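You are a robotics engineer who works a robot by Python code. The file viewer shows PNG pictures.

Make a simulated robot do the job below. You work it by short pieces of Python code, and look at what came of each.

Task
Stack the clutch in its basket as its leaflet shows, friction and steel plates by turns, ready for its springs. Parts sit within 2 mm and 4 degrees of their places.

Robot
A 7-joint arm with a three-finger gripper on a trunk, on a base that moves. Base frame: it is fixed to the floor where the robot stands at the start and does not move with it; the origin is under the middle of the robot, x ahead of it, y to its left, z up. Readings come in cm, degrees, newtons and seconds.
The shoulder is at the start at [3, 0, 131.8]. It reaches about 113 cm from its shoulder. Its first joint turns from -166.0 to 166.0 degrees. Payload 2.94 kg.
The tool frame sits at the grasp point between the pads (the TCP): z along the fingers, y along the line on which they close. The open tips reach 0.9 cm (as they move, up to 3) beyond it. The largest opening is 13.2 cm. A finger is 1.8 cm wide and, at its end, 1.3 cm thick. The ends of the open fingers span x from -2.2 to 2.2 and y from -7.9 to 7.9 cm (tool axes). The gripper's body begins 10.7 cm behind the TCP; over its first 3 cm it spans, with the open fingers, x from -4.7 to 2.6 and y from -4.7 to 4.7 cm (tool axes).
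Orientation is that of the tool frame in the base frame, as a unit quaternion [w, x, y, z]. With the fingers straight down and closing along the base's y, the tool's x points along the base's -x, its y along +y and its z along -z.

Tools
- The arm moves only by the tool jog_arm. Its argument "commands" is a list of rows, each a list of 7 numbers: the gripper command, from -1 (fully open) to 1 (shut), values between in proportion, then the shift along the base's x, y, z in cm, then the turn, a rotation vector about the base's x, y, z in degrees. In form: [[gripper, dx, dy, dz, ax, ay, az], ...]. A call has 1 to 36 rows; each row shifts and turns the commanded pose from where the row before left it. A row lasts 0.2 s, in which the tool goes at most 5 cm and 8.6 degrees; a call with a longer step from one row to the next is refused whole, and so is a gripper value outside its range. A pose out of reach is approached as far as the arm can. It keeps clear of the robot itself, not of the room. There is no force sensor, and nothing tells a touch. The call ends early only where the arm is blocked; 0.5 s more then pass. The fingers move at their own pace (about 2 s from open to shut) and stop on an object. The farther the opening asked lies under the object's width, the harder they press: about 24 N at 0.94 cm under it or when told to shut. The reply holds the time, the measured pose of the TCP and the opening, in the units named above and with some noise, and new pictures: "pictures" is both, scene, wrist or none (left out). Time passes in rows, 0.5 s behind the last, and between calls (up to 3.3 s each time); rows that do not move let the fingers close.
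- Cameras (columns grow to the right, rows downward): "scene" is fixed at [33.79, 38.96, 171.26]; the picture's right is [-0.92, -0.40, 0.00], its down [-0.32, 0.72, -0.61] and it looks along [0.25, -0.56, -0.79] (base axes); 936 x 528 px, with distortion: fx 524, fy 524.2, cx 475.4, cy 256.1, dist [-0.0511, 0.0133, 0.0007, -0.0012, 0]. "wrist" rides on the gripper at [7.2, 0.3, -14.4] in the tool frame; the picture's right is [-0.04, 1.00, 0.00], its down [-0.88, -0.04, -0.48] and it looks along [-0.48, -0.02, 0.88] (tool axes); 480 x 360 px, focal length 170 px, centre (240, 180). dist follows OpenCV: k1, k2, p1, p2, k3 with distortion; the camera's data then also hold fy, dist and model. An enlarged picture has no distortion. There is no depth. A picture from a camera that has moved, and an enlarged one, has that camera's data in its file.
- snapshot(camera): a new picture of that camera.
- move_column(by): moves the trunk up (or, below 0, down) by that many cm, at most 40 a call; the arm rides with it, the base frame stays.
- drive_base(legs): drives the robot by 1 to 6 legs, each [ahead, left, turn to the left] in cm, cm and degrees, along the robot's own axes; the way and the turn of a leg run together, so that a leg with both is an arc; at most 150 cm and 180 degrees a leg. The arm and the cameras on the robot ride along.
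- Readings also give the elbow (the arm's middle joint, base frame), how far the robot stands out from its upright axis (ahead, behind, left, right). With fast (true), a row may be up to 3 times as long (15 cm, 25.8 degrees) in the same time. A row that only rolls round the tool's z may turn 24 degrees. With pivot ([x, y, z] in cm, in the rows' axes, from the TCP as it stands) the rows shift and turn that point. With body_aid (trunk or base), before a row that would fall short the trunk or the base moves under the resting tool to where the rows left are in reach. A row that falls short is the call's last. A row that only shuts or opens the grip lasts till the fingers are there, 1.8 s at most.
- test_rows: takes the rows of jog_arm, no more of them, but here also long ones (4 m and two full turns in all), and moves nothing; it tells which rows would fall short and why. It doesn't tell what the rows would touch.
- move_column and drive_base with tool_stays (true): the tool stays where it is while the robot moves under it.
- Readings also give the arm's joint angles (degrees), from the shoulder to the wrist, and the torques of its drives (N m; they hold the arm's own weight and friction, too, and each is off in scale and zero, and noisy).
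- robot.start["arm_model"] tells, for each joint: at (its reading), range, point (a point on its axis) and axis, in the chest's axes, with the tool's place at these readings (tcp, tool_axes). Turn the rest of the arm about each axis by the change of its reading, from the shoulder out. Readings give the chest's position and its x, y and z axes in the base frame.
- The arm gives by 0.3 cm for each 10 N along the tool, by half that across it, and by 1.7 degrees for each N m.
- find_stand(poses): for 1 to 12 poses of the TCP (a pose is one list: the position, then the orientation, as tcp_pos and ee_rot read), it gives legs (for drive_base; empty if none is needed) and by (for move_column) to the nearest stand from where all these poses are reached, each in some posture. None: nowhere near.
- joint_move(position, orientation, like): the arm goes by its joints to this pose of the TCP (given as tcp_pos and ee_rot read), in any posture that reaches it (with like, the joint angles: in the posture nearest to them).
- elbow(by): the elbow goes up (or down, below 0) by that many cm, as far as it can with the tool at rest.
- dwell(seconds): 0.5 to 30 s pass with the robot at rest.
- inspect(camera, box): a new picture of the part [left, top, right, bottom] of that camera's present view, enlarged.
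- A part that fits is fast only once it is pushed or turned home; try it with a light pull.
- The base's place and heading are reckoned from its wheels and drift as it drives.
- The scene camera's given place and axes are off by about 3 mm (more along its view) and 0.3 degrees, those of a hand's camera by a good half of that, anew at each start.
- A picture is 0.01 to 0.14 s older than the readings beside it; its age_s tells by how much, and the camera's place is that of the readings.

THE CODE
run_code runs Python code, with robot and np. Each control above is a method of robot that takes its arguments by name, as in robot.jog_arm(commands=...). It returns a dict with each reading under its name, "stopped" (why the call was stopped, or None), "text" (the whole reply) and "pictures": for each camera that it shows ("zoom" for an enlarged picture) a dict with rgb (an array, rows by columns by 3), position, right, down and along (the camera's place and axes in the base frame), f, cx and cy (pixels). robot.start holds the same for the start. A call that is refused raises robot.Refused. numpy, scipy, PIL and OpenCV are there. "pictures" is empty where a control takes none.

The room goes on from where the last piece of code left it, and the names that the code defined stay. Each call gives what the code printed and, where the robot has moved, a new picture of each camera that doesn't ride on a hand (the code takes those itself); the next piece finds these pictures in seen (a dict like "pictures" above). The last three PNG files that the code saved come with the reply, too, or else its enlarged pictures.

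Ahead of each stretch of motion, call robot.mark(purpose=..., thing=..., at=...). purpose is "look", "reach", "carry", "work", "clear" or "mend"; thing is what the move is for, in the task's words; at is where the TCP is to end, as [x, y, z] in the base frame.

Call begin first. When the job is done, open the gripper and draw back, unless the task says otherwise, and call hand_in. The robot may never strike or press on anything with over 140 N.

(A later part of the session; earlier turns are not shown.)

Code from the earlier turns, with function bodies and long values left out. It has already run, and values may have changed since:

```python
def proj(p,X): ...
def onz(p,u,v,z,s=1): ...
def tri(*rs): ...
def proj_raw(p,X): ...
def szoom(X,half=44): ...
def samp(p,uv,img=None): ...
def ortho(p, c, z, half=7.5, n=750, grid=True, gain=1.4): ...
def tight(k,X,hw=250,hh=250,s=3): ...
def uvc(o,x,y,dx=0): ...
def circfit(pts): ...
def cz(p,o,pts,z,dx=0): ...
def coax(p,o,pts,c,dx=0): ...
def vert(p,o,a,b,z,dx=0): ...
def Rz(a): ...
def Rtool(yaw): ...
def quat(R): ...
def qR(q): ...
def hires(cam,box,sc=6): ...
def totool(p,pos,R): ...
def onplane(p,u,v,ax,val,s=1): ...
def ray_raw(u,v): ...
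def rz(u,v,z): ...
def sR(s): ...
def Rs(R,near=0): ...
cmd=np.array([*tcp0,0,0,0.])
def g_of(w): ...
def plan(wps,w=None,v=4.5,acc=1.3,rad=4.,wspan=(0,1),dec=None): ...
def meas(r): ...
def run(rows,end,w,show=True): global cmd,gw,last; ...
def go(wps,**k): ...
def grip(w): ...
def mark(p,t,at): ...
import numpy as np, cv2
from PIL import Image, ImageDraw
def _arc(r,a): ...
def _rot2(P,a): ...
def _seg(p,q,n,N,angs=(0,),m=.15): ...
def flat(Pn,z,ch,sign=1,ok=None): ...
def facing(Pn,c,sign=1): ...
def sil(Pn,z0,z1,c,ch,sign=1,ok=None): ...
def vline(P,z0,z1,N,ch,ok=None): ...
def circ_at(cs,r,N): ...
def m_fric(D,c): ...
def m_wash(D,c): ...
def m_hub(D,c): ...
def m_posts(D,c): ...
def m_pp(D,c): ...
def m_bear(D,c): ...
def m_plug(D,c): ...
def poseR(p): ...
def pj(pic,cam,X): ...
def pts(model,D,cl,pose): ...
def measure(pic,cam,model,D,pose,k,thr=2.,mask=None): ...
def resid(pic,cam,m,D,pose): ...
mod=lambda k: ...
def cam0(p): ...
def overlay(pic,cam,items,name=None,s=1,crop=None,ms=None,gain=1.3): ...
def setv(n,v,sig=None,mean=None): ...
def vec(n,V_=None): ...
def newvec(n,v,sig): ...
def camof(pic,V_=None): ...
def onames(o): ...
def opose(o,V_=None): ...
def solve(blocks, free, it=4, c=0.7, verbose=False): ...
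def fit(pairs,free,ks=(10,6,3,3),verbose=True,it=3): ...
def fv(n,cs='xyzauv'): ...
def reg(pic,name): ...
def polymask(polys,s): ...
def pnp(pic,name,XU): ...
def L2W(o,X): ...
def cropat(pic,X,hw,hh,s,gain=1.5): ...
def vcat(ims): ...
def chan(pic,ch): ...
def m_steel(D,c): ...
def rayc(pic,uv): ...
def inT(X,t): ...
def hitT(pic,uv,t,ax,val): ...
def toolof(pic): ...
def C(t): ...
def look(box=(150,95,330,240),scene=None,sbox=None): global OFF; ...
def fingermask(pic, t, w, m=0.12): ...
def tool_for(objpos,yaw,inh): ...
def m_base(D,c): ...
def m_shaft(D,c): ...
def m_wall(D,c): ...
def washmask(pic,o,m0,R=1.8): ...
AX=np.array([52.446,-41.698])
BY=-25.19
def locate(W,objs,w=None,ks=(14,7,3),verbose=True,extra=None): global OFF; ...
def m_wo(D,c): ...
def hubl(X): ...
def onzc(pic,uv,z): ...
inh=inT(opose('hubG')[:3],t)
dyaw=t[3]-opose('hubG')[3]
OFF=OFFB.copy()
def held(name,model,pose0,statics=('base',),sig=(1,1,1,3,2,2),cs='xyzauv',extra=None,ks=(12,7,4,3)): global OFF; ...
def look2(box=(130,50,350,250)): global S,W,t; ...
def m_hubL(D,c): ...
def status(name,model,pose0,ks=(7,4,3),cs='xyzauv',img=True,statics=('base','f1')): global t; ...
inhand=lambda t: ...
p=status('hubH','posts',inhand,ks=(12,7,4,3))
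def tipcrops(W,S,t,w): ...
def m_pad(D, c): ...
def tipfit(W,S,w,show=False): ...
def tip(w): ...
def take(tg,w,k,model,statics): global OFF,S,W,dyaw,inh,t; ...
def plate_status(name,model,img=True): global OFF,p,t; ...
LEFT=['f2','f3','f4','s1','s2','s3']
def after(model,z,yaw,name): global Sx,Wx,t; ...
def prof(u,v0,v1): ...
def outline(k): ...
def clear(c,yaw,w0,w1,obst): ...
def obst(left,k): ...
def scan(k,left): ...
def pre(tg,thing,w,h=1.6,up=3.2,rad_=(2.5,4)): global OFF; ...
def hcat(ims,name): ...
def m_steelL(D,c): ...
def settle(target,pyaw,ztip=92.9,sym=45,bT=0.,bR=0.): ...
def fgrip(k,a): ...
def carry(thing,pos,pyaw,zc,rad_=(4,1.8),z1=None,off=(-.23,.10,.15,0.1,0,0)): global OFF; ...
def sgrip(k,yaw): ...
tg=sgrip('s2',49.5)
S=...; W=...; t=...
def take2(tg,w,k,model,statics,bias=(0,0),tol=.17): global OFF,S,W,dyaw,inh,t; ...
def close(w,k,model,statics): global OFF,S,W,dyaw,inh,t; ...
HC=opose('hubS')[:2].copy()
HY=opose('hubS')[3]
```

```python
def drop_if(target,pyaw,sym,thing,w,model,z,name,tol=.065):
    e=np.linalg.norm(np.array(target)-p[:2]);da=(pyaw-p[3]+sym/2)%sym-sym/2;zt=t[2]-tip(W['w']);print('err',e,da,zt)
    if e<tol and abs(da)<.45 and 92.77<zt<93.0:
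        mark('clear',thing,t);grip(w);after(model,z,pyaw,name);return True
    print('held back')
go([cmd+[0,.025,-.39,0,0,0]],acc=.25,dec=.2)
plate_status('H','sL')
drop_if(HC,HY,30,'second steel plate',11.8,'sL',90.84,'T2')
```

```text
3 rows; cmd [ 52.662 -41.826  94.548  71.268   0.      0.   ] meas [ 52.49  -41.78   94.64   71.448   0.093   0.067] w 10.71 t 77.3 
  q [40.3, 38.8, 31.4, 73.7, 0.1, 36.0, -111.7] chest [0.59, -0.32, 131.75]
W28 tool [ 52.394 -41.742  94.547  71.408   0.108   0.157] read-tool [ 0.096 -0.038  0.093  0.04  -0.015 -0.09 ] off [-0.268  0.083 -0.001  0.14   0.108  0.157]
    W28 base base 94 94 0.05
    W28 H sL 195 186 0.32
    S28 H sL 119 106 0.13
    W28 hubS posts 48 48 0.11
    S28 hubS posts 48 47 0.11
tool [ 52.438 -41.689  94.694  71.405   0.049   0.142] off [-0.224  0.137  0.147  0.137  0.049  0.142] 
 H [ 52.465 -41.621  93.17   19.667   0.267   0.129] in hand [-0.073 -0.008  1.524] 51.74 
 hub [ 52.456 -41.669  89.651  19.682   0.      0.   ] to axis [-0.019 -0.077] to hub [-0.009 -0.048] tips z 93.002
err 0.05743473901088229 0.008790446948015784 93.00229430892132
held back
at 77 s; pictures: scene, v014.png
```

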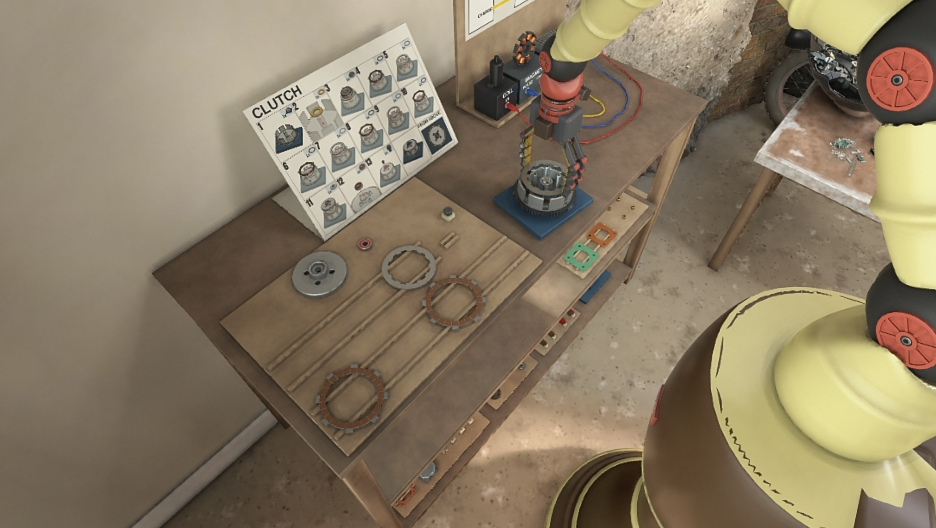

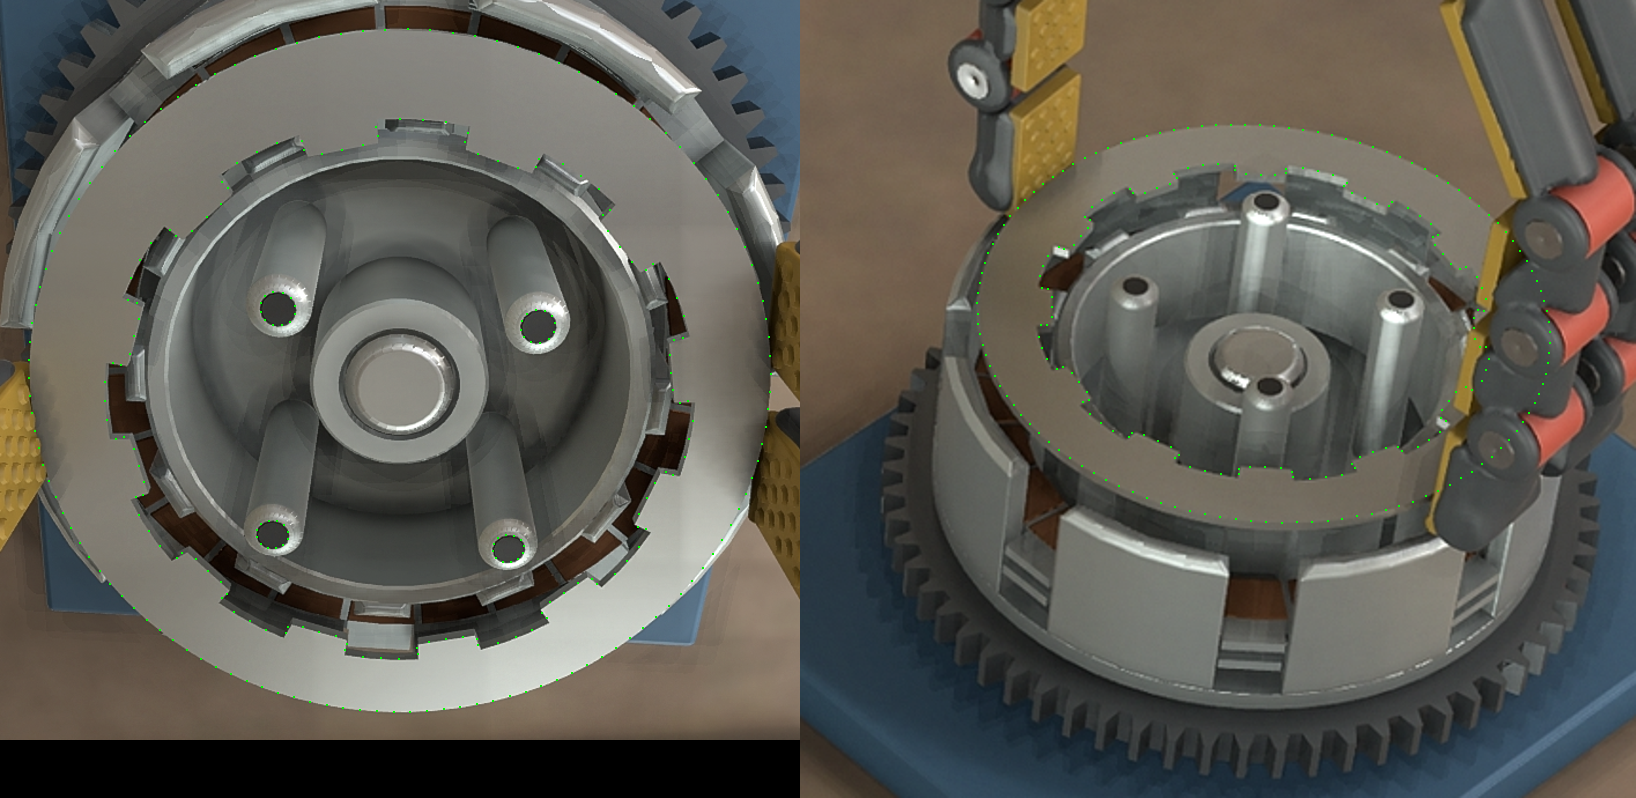

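```python
mark('clear','second steel plate',t);grip(11.8);after('sL',90.84,HY,'T2')
```

```text
1 rows; cmd [ 52.662 -41.826  94.548  71.268   0.      0.   ] meas [ 52.49  -41.77   94.64   71.448   0.186   0.134] w 11.77 t 78.3 
  q [40.2, 38.9, 31.4, 73.6, 0.1, 36.1, -111.7] chest [0.57, -0.31, 131.75]
Wx [-0.026  0.09  -0.092  0.009 -0.007 -0.008] tool [ 52.432 -41.697  94.675  71.391   0.156   0.199] off [-0.229  0.128  0.127  0.123  0.156  0.199] read-tool [ 0.058 -0.073 -0.035  0.057  0.03  -0.066]
hub [ 52.451 -41.668  89.648  19.672   0.      0.   ]
    Wx T2 sL 133 118 0.15
    Sx T2 sL 51 38 0.47
T2 [ 52.399 -41.645  90.85   19.78    0.146  -0.056] to axis [ 0.047 -0.053]
at 78 s; pictures: scene, v015.png
```

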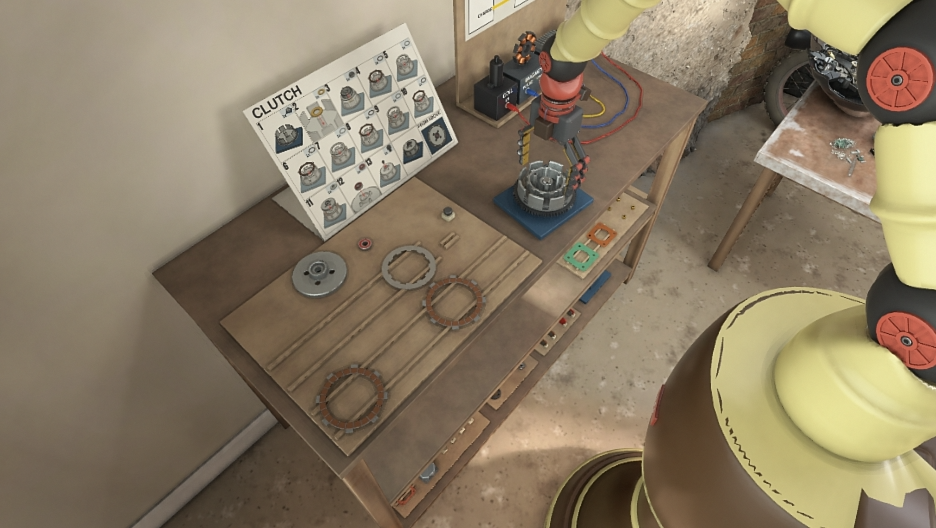

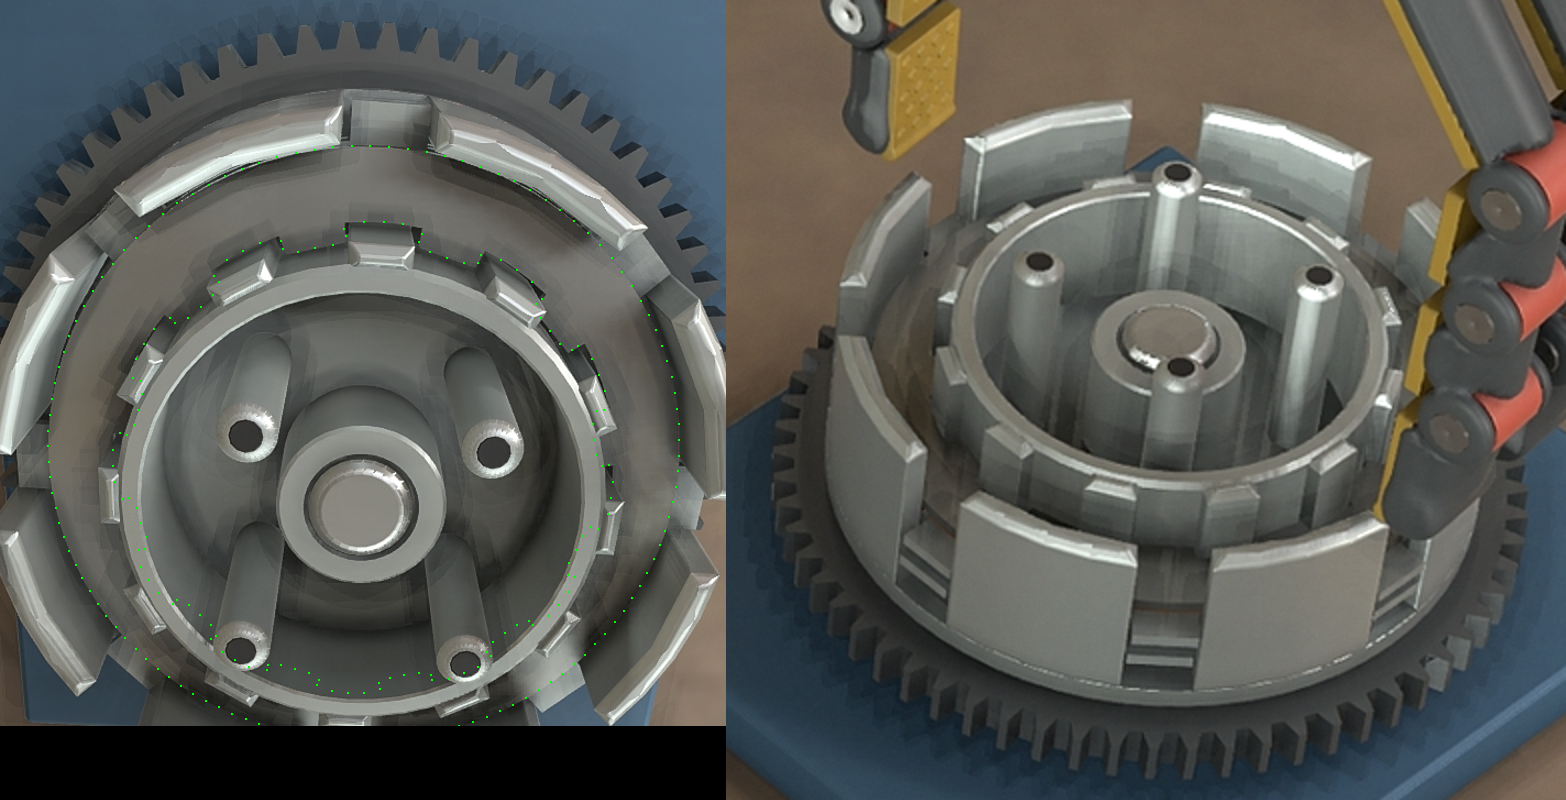

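```python
tg=fgrip('f2',112.5);print(tg,clear(tg[:2],tg[3],11.8,11.15,obst(LEFT,'f2')))
if pre(tg,'third friction plate',11.8,h=1.8,rad_=(2.5,6)):
    W,S,t=look((110,50,370,250));t=locate(W,['f2','s1'])
    hcat([overlay(W,camof(W),[('f',opose('f2')),('s',opose('s1'))],s=.5),Image.fromarray(S['rgb']).resize((700,540))],'a.png')
```

```text
[58.842 -8.871 88.242 95.055] (np.float64(0.42), 's1')
13 rows; cmd [59.062 -8.861 89.852 95.055  0.     0.   ] meas [58.88  -8.92  89.99  94.944  0.077  0.084] w 11.77 t 82.0 
  q [9.1, 34.0, 38.7, 82.8, 0.3, 24.2, -104.3] chest [0.78, 0.09, 131.68]
W29 tool [58.928 -8.967 89.85  94.973  0.151  0.031] read-tool [-0.048  0.047  0.14  -0.029 -0.073  0.054] off [-0.133 -0.106 -0.001 -0.082  0.151  0.031]
    W29 f2 f 415 412 0.21
    W29 s1 s 127 126 0.26
W29 [ 0.101  0.128 -0.002 -0.07   0.    -0.051] tool [58.823 -8.877 89.904 94.928  0.08   0.052] off [-0.239 -0.016  0.052 -0.127  0.08   0.052] read-tool [ 0.057 -0.043  0.086  0.016 -0.003  0.033]
at 82 s; pictures: scene, v016.png
```

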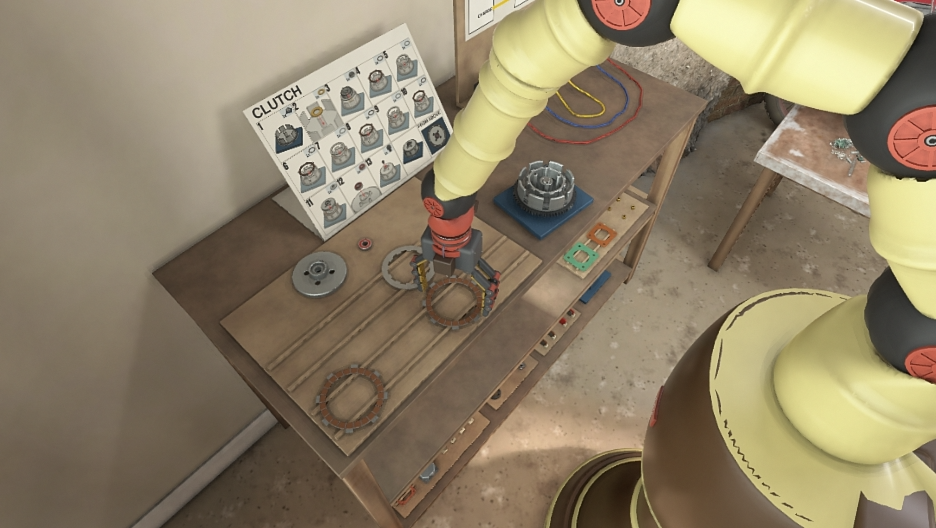

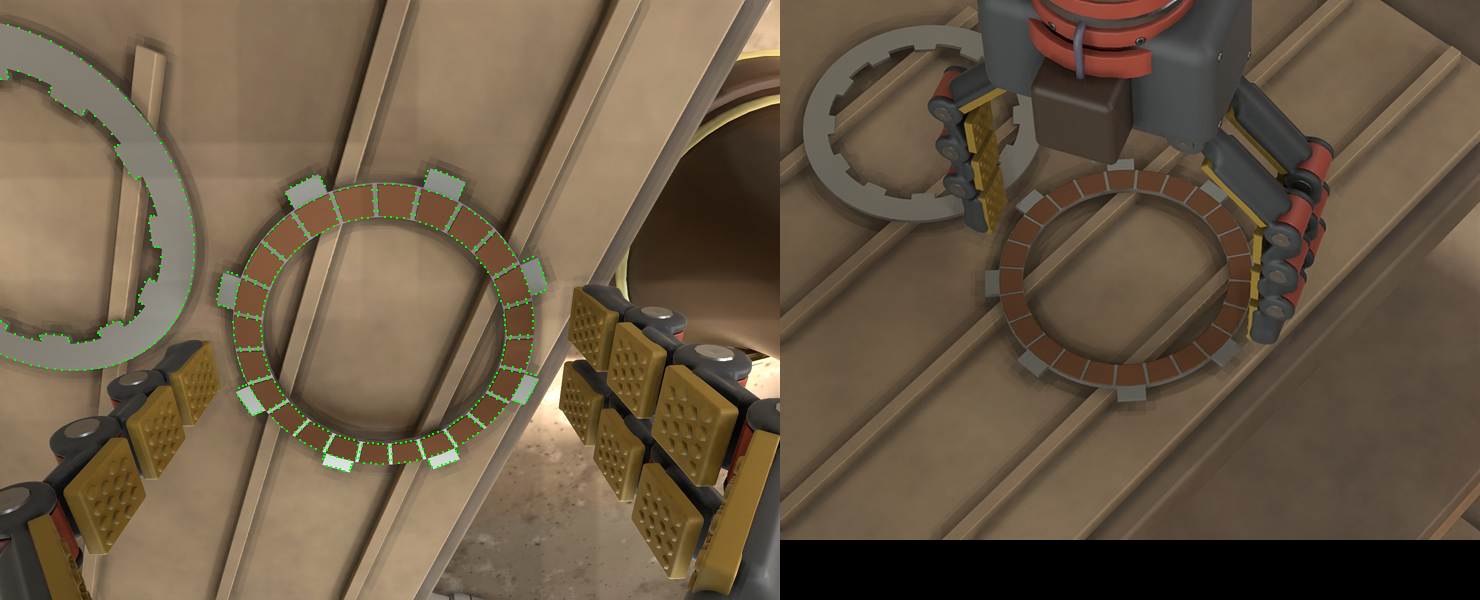

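```python
ok=take2(tg,10.55,'f2','f',['s1'],tol=.25)
good=lambda: abs(inh[0])<.25 and .12<tip(W['w'])-inh[2]<.4
if ok and good() and abs(W['w']-11.15)<.1:
    LEFT.remove('f2')
    if carry('third friction plate',[*AX+[0,.015],93.55],BY,96,rad_=(4,2),z1=94.5,off=(-.23,.09,.09,0.2,0,0)): plate_status('H','f')
```

```text
4 rows; cmd [59.08  -8.854 88.189 95.183  0.     0.   ] meas [58.94  -8.88  88.23  94.944  0.077  0.084] w 11.77 t 83.1 
  q [9.1, 35.8, 39.1, 81.7, 0.3, 23.1, -104.2] chest [0.8, 0.09, 131.68]
Wq [ 0.086 -0.06  -0.094 -0.011 -0.015 -0.102] tool [58.81  -8.882 88.247 94.929  0.015  0.039] off [-0.271 -0.027  0.058 -0.254  0.015  0.039] read-tool [ 0.13   0.002 -0.017  0.015  0.062  0.045]
err in tool axes [-0.008 -0.033  0.006]
1 rows; cmd [59.08  -8.854 88.189 95.183  0.     0.   ] meas [58.92  -8.84  88.22  95.514  0.     0.   ] w 11.16 t 84.1 
  q [9.0, 35.8, 39.1, 81.7, 0.2, 23.2, -104.6] chest [0.78, 0.1, 131.68]
W30 tool [58.831 -8.837 88.216 95.397  0.041  0.007] read-tool [ 0.089 -0.003  0.004  0.118 -0.041 -0.007] off [-0.249  0.017  0.027  0.214  0.041  0.007]
    W30 s1 s 91 89 0.18
    W30 f2G f 393 389 0.23
    S30 f2G f 206 205 0.11
tool [58.793 -8.83  88.245 95.395 -0.003  0.009] off [-0.287  0.024  0.055  0.212 -0.003  0.009] 
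part [ 58.975  -8.797  86.908 -17.442   0.001   0.086] moved [-0.051  0.057  0.01   0.003  0.001  0.086] 
in hand [-0.016 -0.184  1.336] 112.83646647058946 tips below part 0.193
15 rows; cmd [ 52.492 -41.781  94.796  87.446   0.      0.   ] meas [ 52.34  -41.85   94.78   87.731   0.076  -0.245] w 11.16 t 88.1 
  q [40.5, 38.3, 32.0, 73.6, 0.3, 35.6, -128.4] chest [0.61, -0.37, 131.65]
W31 tool [ 52.297 -41.943  94.591  87.646  -0.093  -0.105] read-tool [ 0.043  0.093  0.189  0.085  0.169 -0.14 ] off [-0.195 -0.162 -0.206  0.2   -0.093 -0.105]
    W31 base base 86 86 0.03
    W31 H f 366 365 0.24
    S31 H f 328 327 0.19
    W31 hubS posts 48 48 0.12
    S31 hubS posts 48 46 0.12
tool [ 52.199 -41.906  94.723  87.703  -0.031  -0.194] off [-0.293 -0.125 -0.073  0.257 -0.031 -0.194] 
 H [ 52.386 -41.9    93.385 -25.127  -0.045  -0.101] in hand [-0.014 -0.183  1.338] 112.83 
 hub [ 52.443 -41.664  89.647  19.69    0.      0.   ] to axis [0.06  0.202] to hub [0.057 0.235] tips z 93.193
at 88 s; pictures: scene, v017.png, v018.png
```

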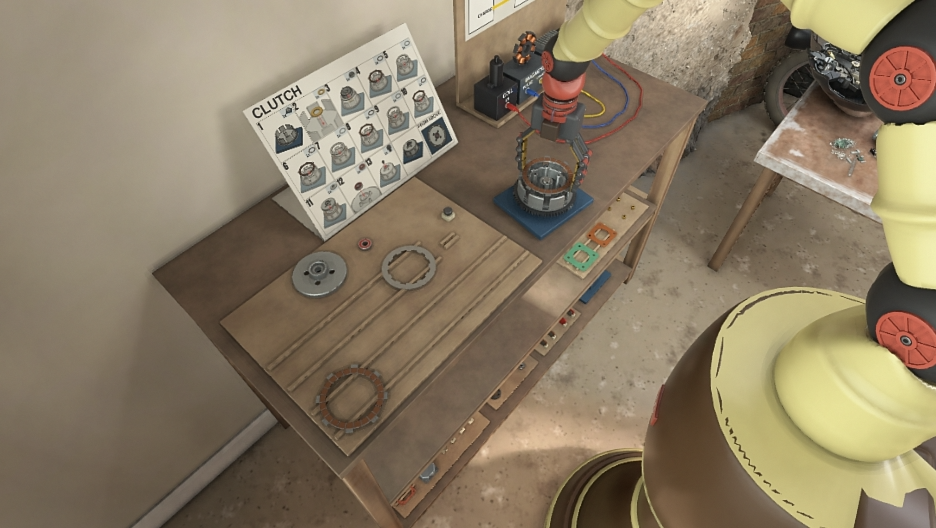

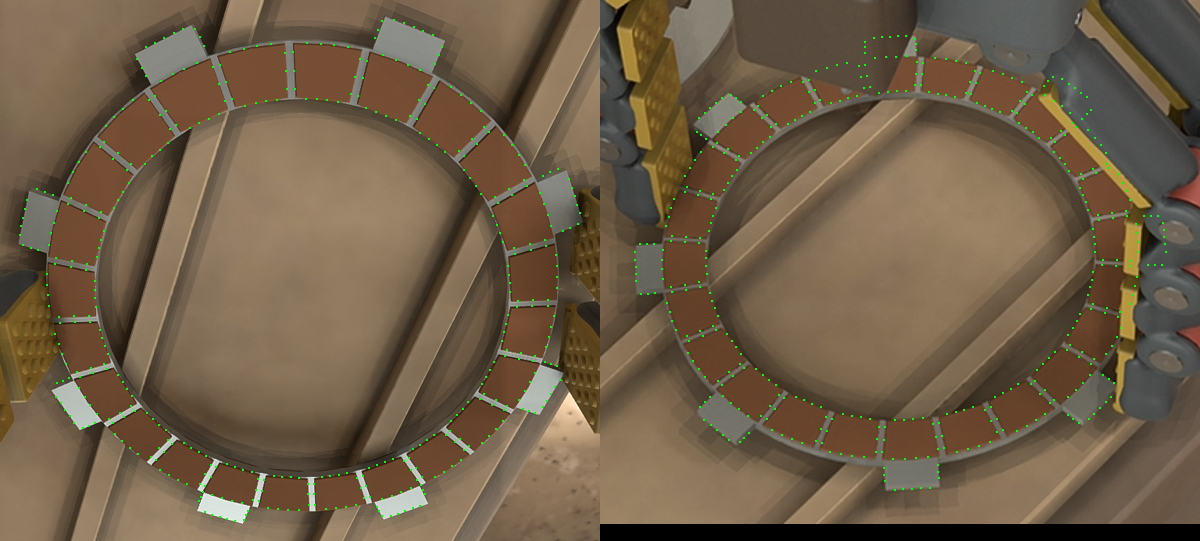

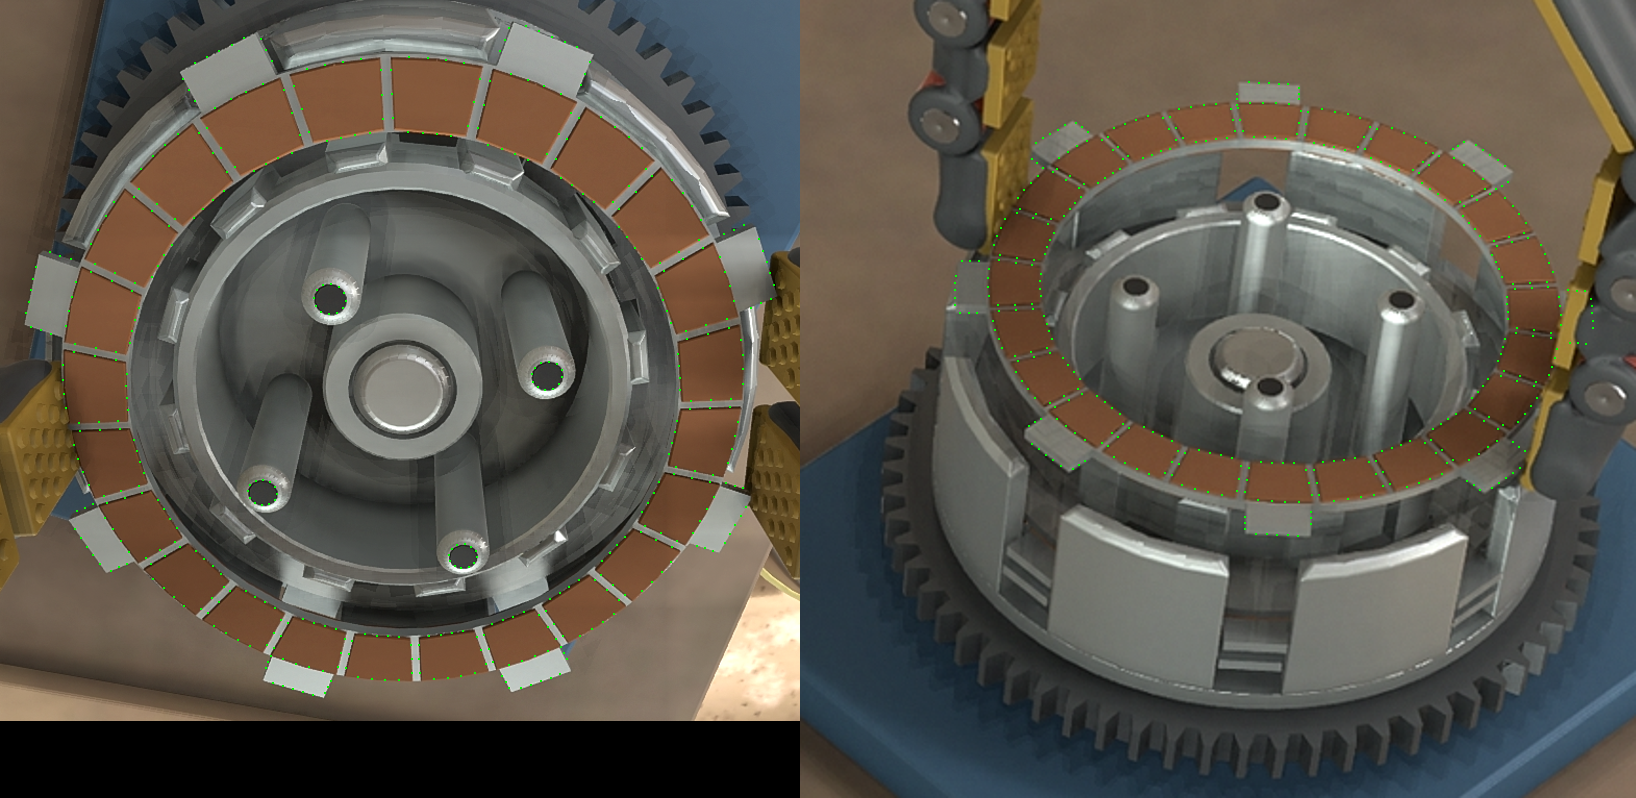

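```python
settle(AX+[0,.01],BY,ztip=92.92,bT=-.11)
plate_status('H','f')
drop_if(AX+[0,.01],BY,45,'third friction plate',12.2,'f',91.05,'F3',tol=.06)
```

```text
move [-0.01   0.126] -0.2733565137165641 -0.06290554116947433
2 rows; cmd [ 52.482 -41.655  94.523  87.384   0.      0.   ] meas [ 52.26  -41.73   94.44   87.731  -0.003  -0.162] w 11.16 t 88.7 
  q [40.4, 39.1, 30.5, 74.9, 0.2, 35.1, -128.2] chest [0.61, -0.36, 131.66]
W32 tool [ 52.22  -41.732  94.501  87.78    0.064  -0.145] read-tool [ 0.04   0.002 -0.061 -0.049 -0.067 -0.017] off [-0.262 -0.077 -0.022  0.397  0.064 -0.145]
    W32 base base 87 87 0.04
    W32 H f 365 364 0.24
    S32 H f 336 333 0.22
    W32 hubS posts 48 48 0.13
    S32 hubS posts 48 46 0.13
tool [ 52.214 -41.656  94.502  87.704   0.025  -0.17 ] off [-0.268 -0.001 -0.021  0.32   0.025 -0.17 ] 
 H [ 52.401 -41.648  93.162 -25.128   0.004  -0.088] in hand [-0.015 -0.183  1.34 ] 112.83 
 hub [ 52.443 -41.666  89.647  19.697   0.      0.   ] to axis [ 0.045 -0.05 ] to hub [ 0.042 -0.018] tips z 92.973
err 0.060363501461314334 -0.061740780879546264 92.97256090012866
held back
at 89 s; pictures: scene, v019.png
```

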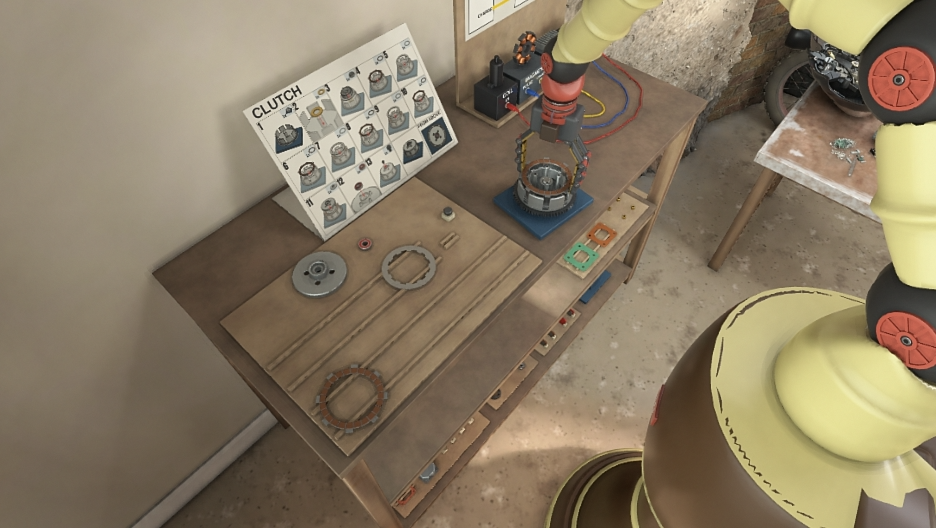

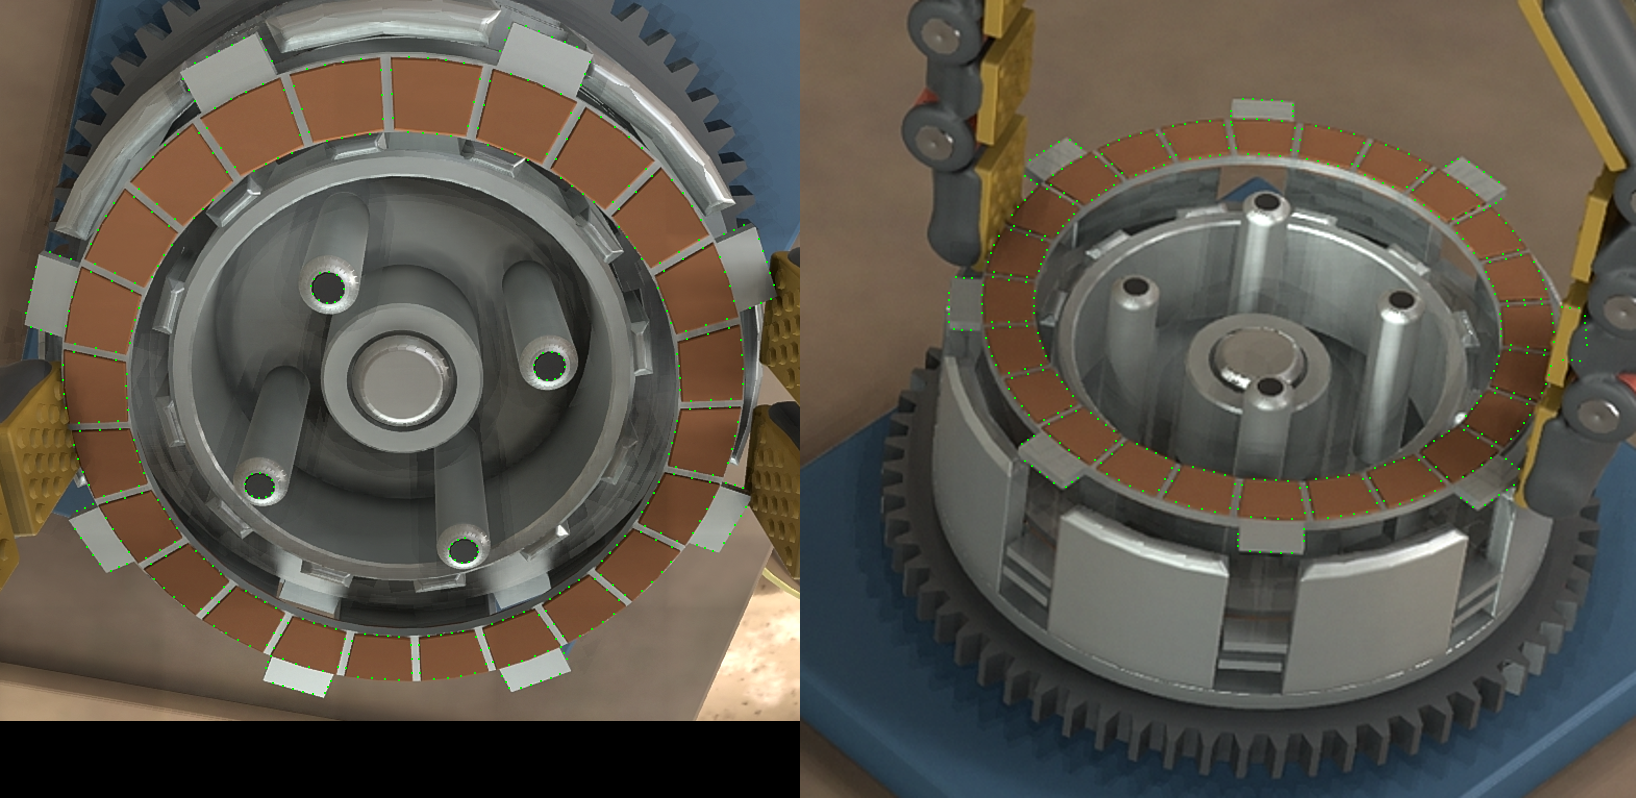

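```python
mark('clear','third friction plate',t);grip(12.2);after('f',91.05,BY,'F3')
```

```text
1 rows; cmd [ 52.482 -41.655  94.523  87.384   0.      0.   ] meas [ 52.28  -41.74   94.39   87.245   0.      0.   ] w 12.2 t 89.6 
  q [40.4, 39.3, 30.4, 74.7, 0.2, 35.4, -127.9] chest [0.6, -0.37, 131.65]
Wx [-0.017  0.096 -0.035  0.033  0.002 -0.012] tool [ 52.272 -41.665  94.483  87.357   0.047  -0.007] off [-0.21  -0.009 -0.04  -0.027  0.047 -0.007] read-tool [ 0.008 -0.075 -0.093 -0.112 -0.047  0.007]
hub [ 52.445 -41.661  89.651  19.69    0.      0.   ]
    Wx F3 f 285 284 0.23
    Sx F3 f 194 191 0.19
F3 [ 52.445 -41.732  91.064 -25.16   -0.095  -0.037] to axis [0.001 0.034]
at 90 s; pictures: scene, v020.png
```

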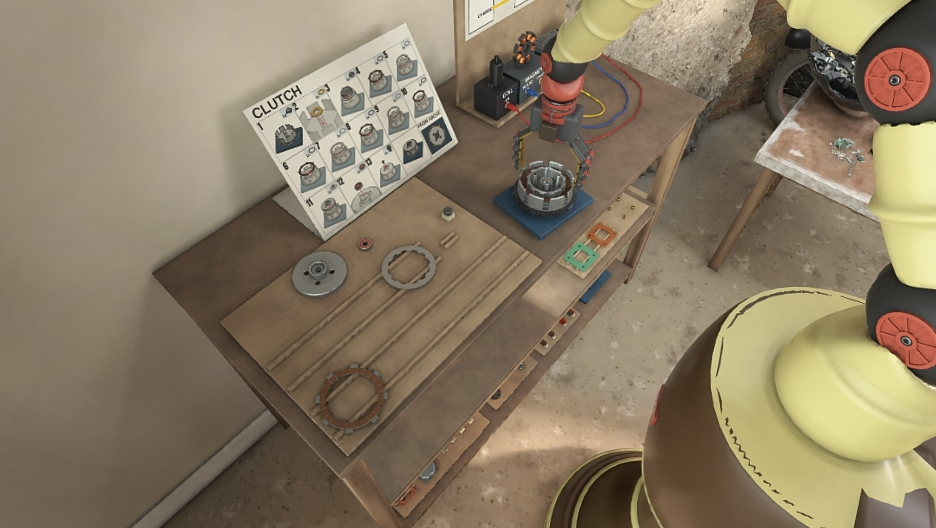

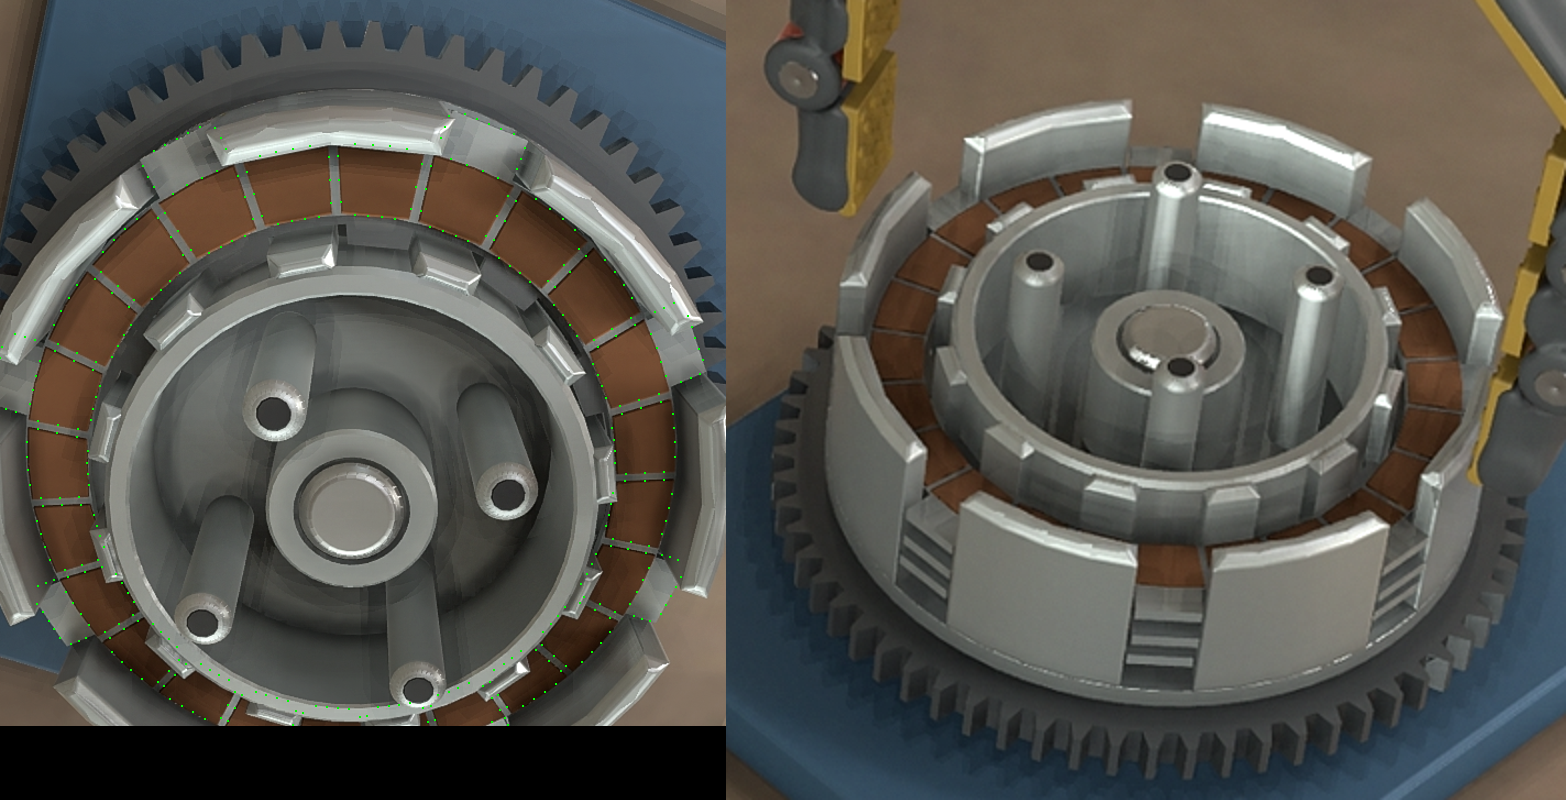

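```python
tg=sgrip('s1',72.6);print(tg,clear(tg[:2],tg[3],11.7,10.75,obst(LEFT,'s1')))
def pre(tg,thing,w,h=1.8,up=3.2,rad_=(2.5,6),off=(-.23,-.02,.1,0,0,0)):
    global OFF
    OFF=np.array(off,float);zc=cmd[2]+up
    pl=plan([[cmd[0],cmd[1],zc,cmd[3],0,0],C([tg[0],tg[1],max(zc-2.5,tg[2]+h+3),tg[3]]),C([tg[0],tg[1],tg[2]+h,tg[3]])],w=w,rad=rad_,wspan=(0.2,.7),dec=.8)
    tr=robot.test_rows(commands=pl[0])['text']
    if 'every row' not in tr: print(tr);return False
    mark('reach',thing,tg);run(*pl);return True
if pre(tg,'third steel plate',11.6):
    W,S,t=look((110,50,370,250));t=locate(W,['s1','bear','f4'])
    hcat([overlay(W,camof(W),[('s',opose('s1'))],s=.5),Image.fromarray(S['rgb']).resize((700,540))],'a.png')
    print('to go',tg[:3]-t[:3])
```

```text
[ 70.791 -12.627  88.379  72.6  ] (np.float64(1.88), 'rail')
14 rows; cmd [ 71.021 -12.607  90.079  72.6     0.      0.   ] meas [ 70.84  -12.54   90.14   72.754  -0.228   0.117] w 11.56 t 93.5 
  q [10.6, 48.8, 27.9, 65.3, -0.2, 37.6, -83.2] chest [0.86, -0.04, 131.72]
W33 tool [ 70.728 -12.617  90.193  72.914  -0.049   0.067] read-tool [ 0.112  0.077 -0.053 -0.16  -0.179  0.05 ] off [-0.293 -0.01   0.113  0.314 -0.049  0.067]
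    W33 s1 s 240 239 0.14
    W33 bear bear 27 27 0.39
W33 [ 0.041  0.029 -0.027 -0.102  0.073 -0.045] tool [ 70.704 -12.621  90.217  72.84   -0.159   0.06 ] off [-0.318 -0.015  0.138  0.24  -0.159  0.06 ] read-tool [ 0.136  0.081 -0.077 -0.086 -0.069  0.056]
to go [ 0.088 -0.005 -1.838]
at 94 s; pictures: scene, v021.png
```

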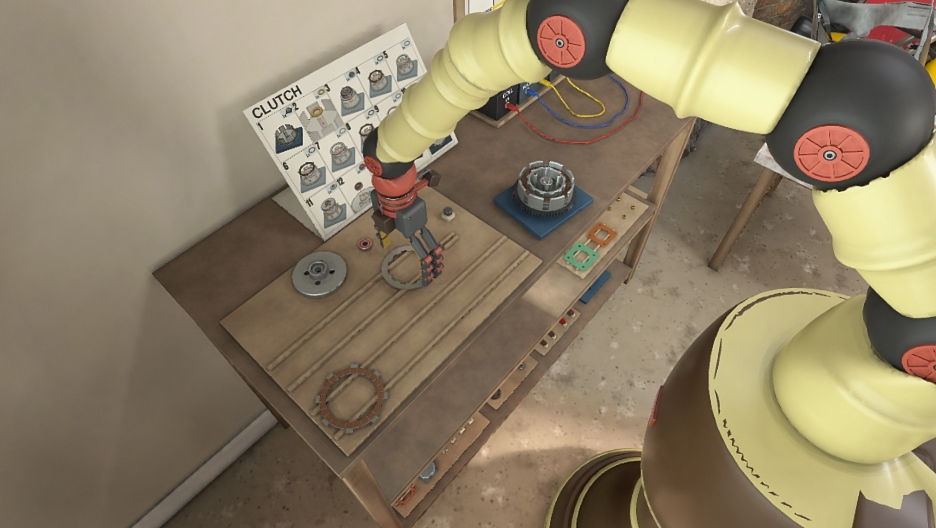

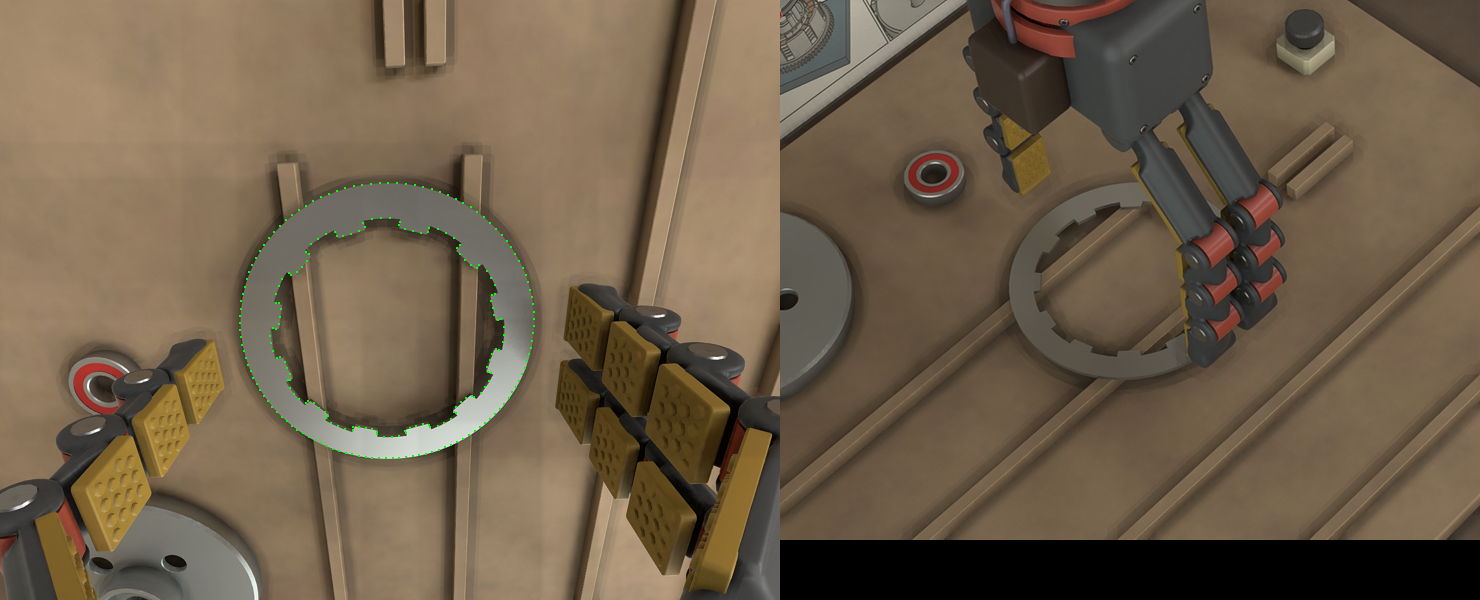

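```python
ok=take2(tg,10.15,'s1','s',['bear'])
if ok and good() and abs(W['w']-10.75)<.1:
    LEFT.remove('s1');HC=opose('hubS')[:2].copy();HY=opose('hubS')[3]
    if carry('third steel plate',[*HC,93.55],HY,96,rad_=(4,2),z1=94.5,off=(-.24,.05,.04,0.2,0,0)): plate_status('H','sL')
```

```text
4 rows; cmd [ 71.109 -12.612  88.242  72.36    0.      0.   ] meas [ 70.79  -12.54   88.36   72.274  -0.16    0.025] w 11.56 t 94.6 
  q [10.6, 50.9, 28.0, 64.0, -0.2, 36.9, -82.7] chest [0.86, -0.05, 131.72]
Wq [-0.014 -0.048 -0.081 -0.061 -0.019  0.016] tool [ 70.736 -12.671  88.377  72.282  -0.156   0.114] off [-0.373 -0.059  0.135 -0.078 -0.156  0.114] read-tool [ 0.054  0.131 -0.017 -0.008 -0.004 -0.089]
err in tool axes [-0.059 -0.039 -0.003]
1 rows; cmd [ 71.109 -12.612  88.242  72.36    0.      0.   ] meas [ 70.8   -12.51   88.31   72.274  -0.135   0.185] w 10.77 t 95.6 
  q [10.5, 51.0, 27.9, 63.9, -0.2, 37.0, -82.7] chest [0.86, -0.04, 131.72]
W34 tool [ 70.77  -12.543  88.284  72.27   -0.086   0.164] read-tool [ 0.03   0.033  0.026  0.003 -0.049  0.021] off [-0.339  0.069  0.042 -0.09  -0.086  0.164]
    W34 bear bear 34 34 0.26
    W34 s1G s 218 217 0.12
    S34 s1G s 95 72 0.19
tool [ 70.742 -12.635  88.311  72.278  -0.096   0.203] off [-0.367 -0.023  0.07  -0.082 -0.096  0.203] 
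part [ 70.735 -12.608  86.903  -2.478   0.128  -0.098] moved [-0.056  0.019  0.004 -0.042  0.128 -0.098] 
in hand [-0.027  0.011  1.409] 74.75683947951529 tips below part 0.262
16 rows; cmd [ 52.698 -41.737  94.919  94.247   0.      0.   ] meas [ 52.36  -41.9    95.13   94.134   0.078   0.084] w 10.77 t 99.3 
  q [40.4, 38.8, 30.8, 74.2, -0.1, 36.2, -134.4] chest [0.64, -0.39, 131.68]
W35 tool [ 52.205 -41.918  95.039  94.162   0.128   0.25 ] read-tool [ 0.155  0.018  0.091 -0.028 -0.05  -0.166] off [-0.492 -0.181  0.12  -0.084  0.128  0.25 ]
    W35 base base 98 98 0.03
    W35 H sL 208 196 0.25
    S35 H sL 159 145 0.12
    W35 hubS posts 48 48 0.12
    S35 hubS posts 48 46 0.12
tool [ 52.296 -41.844  95.044  94.151   0.066   0.189] off [-0.401 -0.107  0.126 -0.095  0.066  0.189] 
 H [ 52.279 -41.82   93.639  19.386   0.347  -0.006] in hand [-0.023  0.011  1.406] 74.77 
 hub [ 52.444 -41.667  89.645  19.689   0.      0.   ] to axis [0.167 0.122] to hub [0.165 0.153] tips z 93.373
at 99 s; pictures: scene, v022.png, v023.png
```

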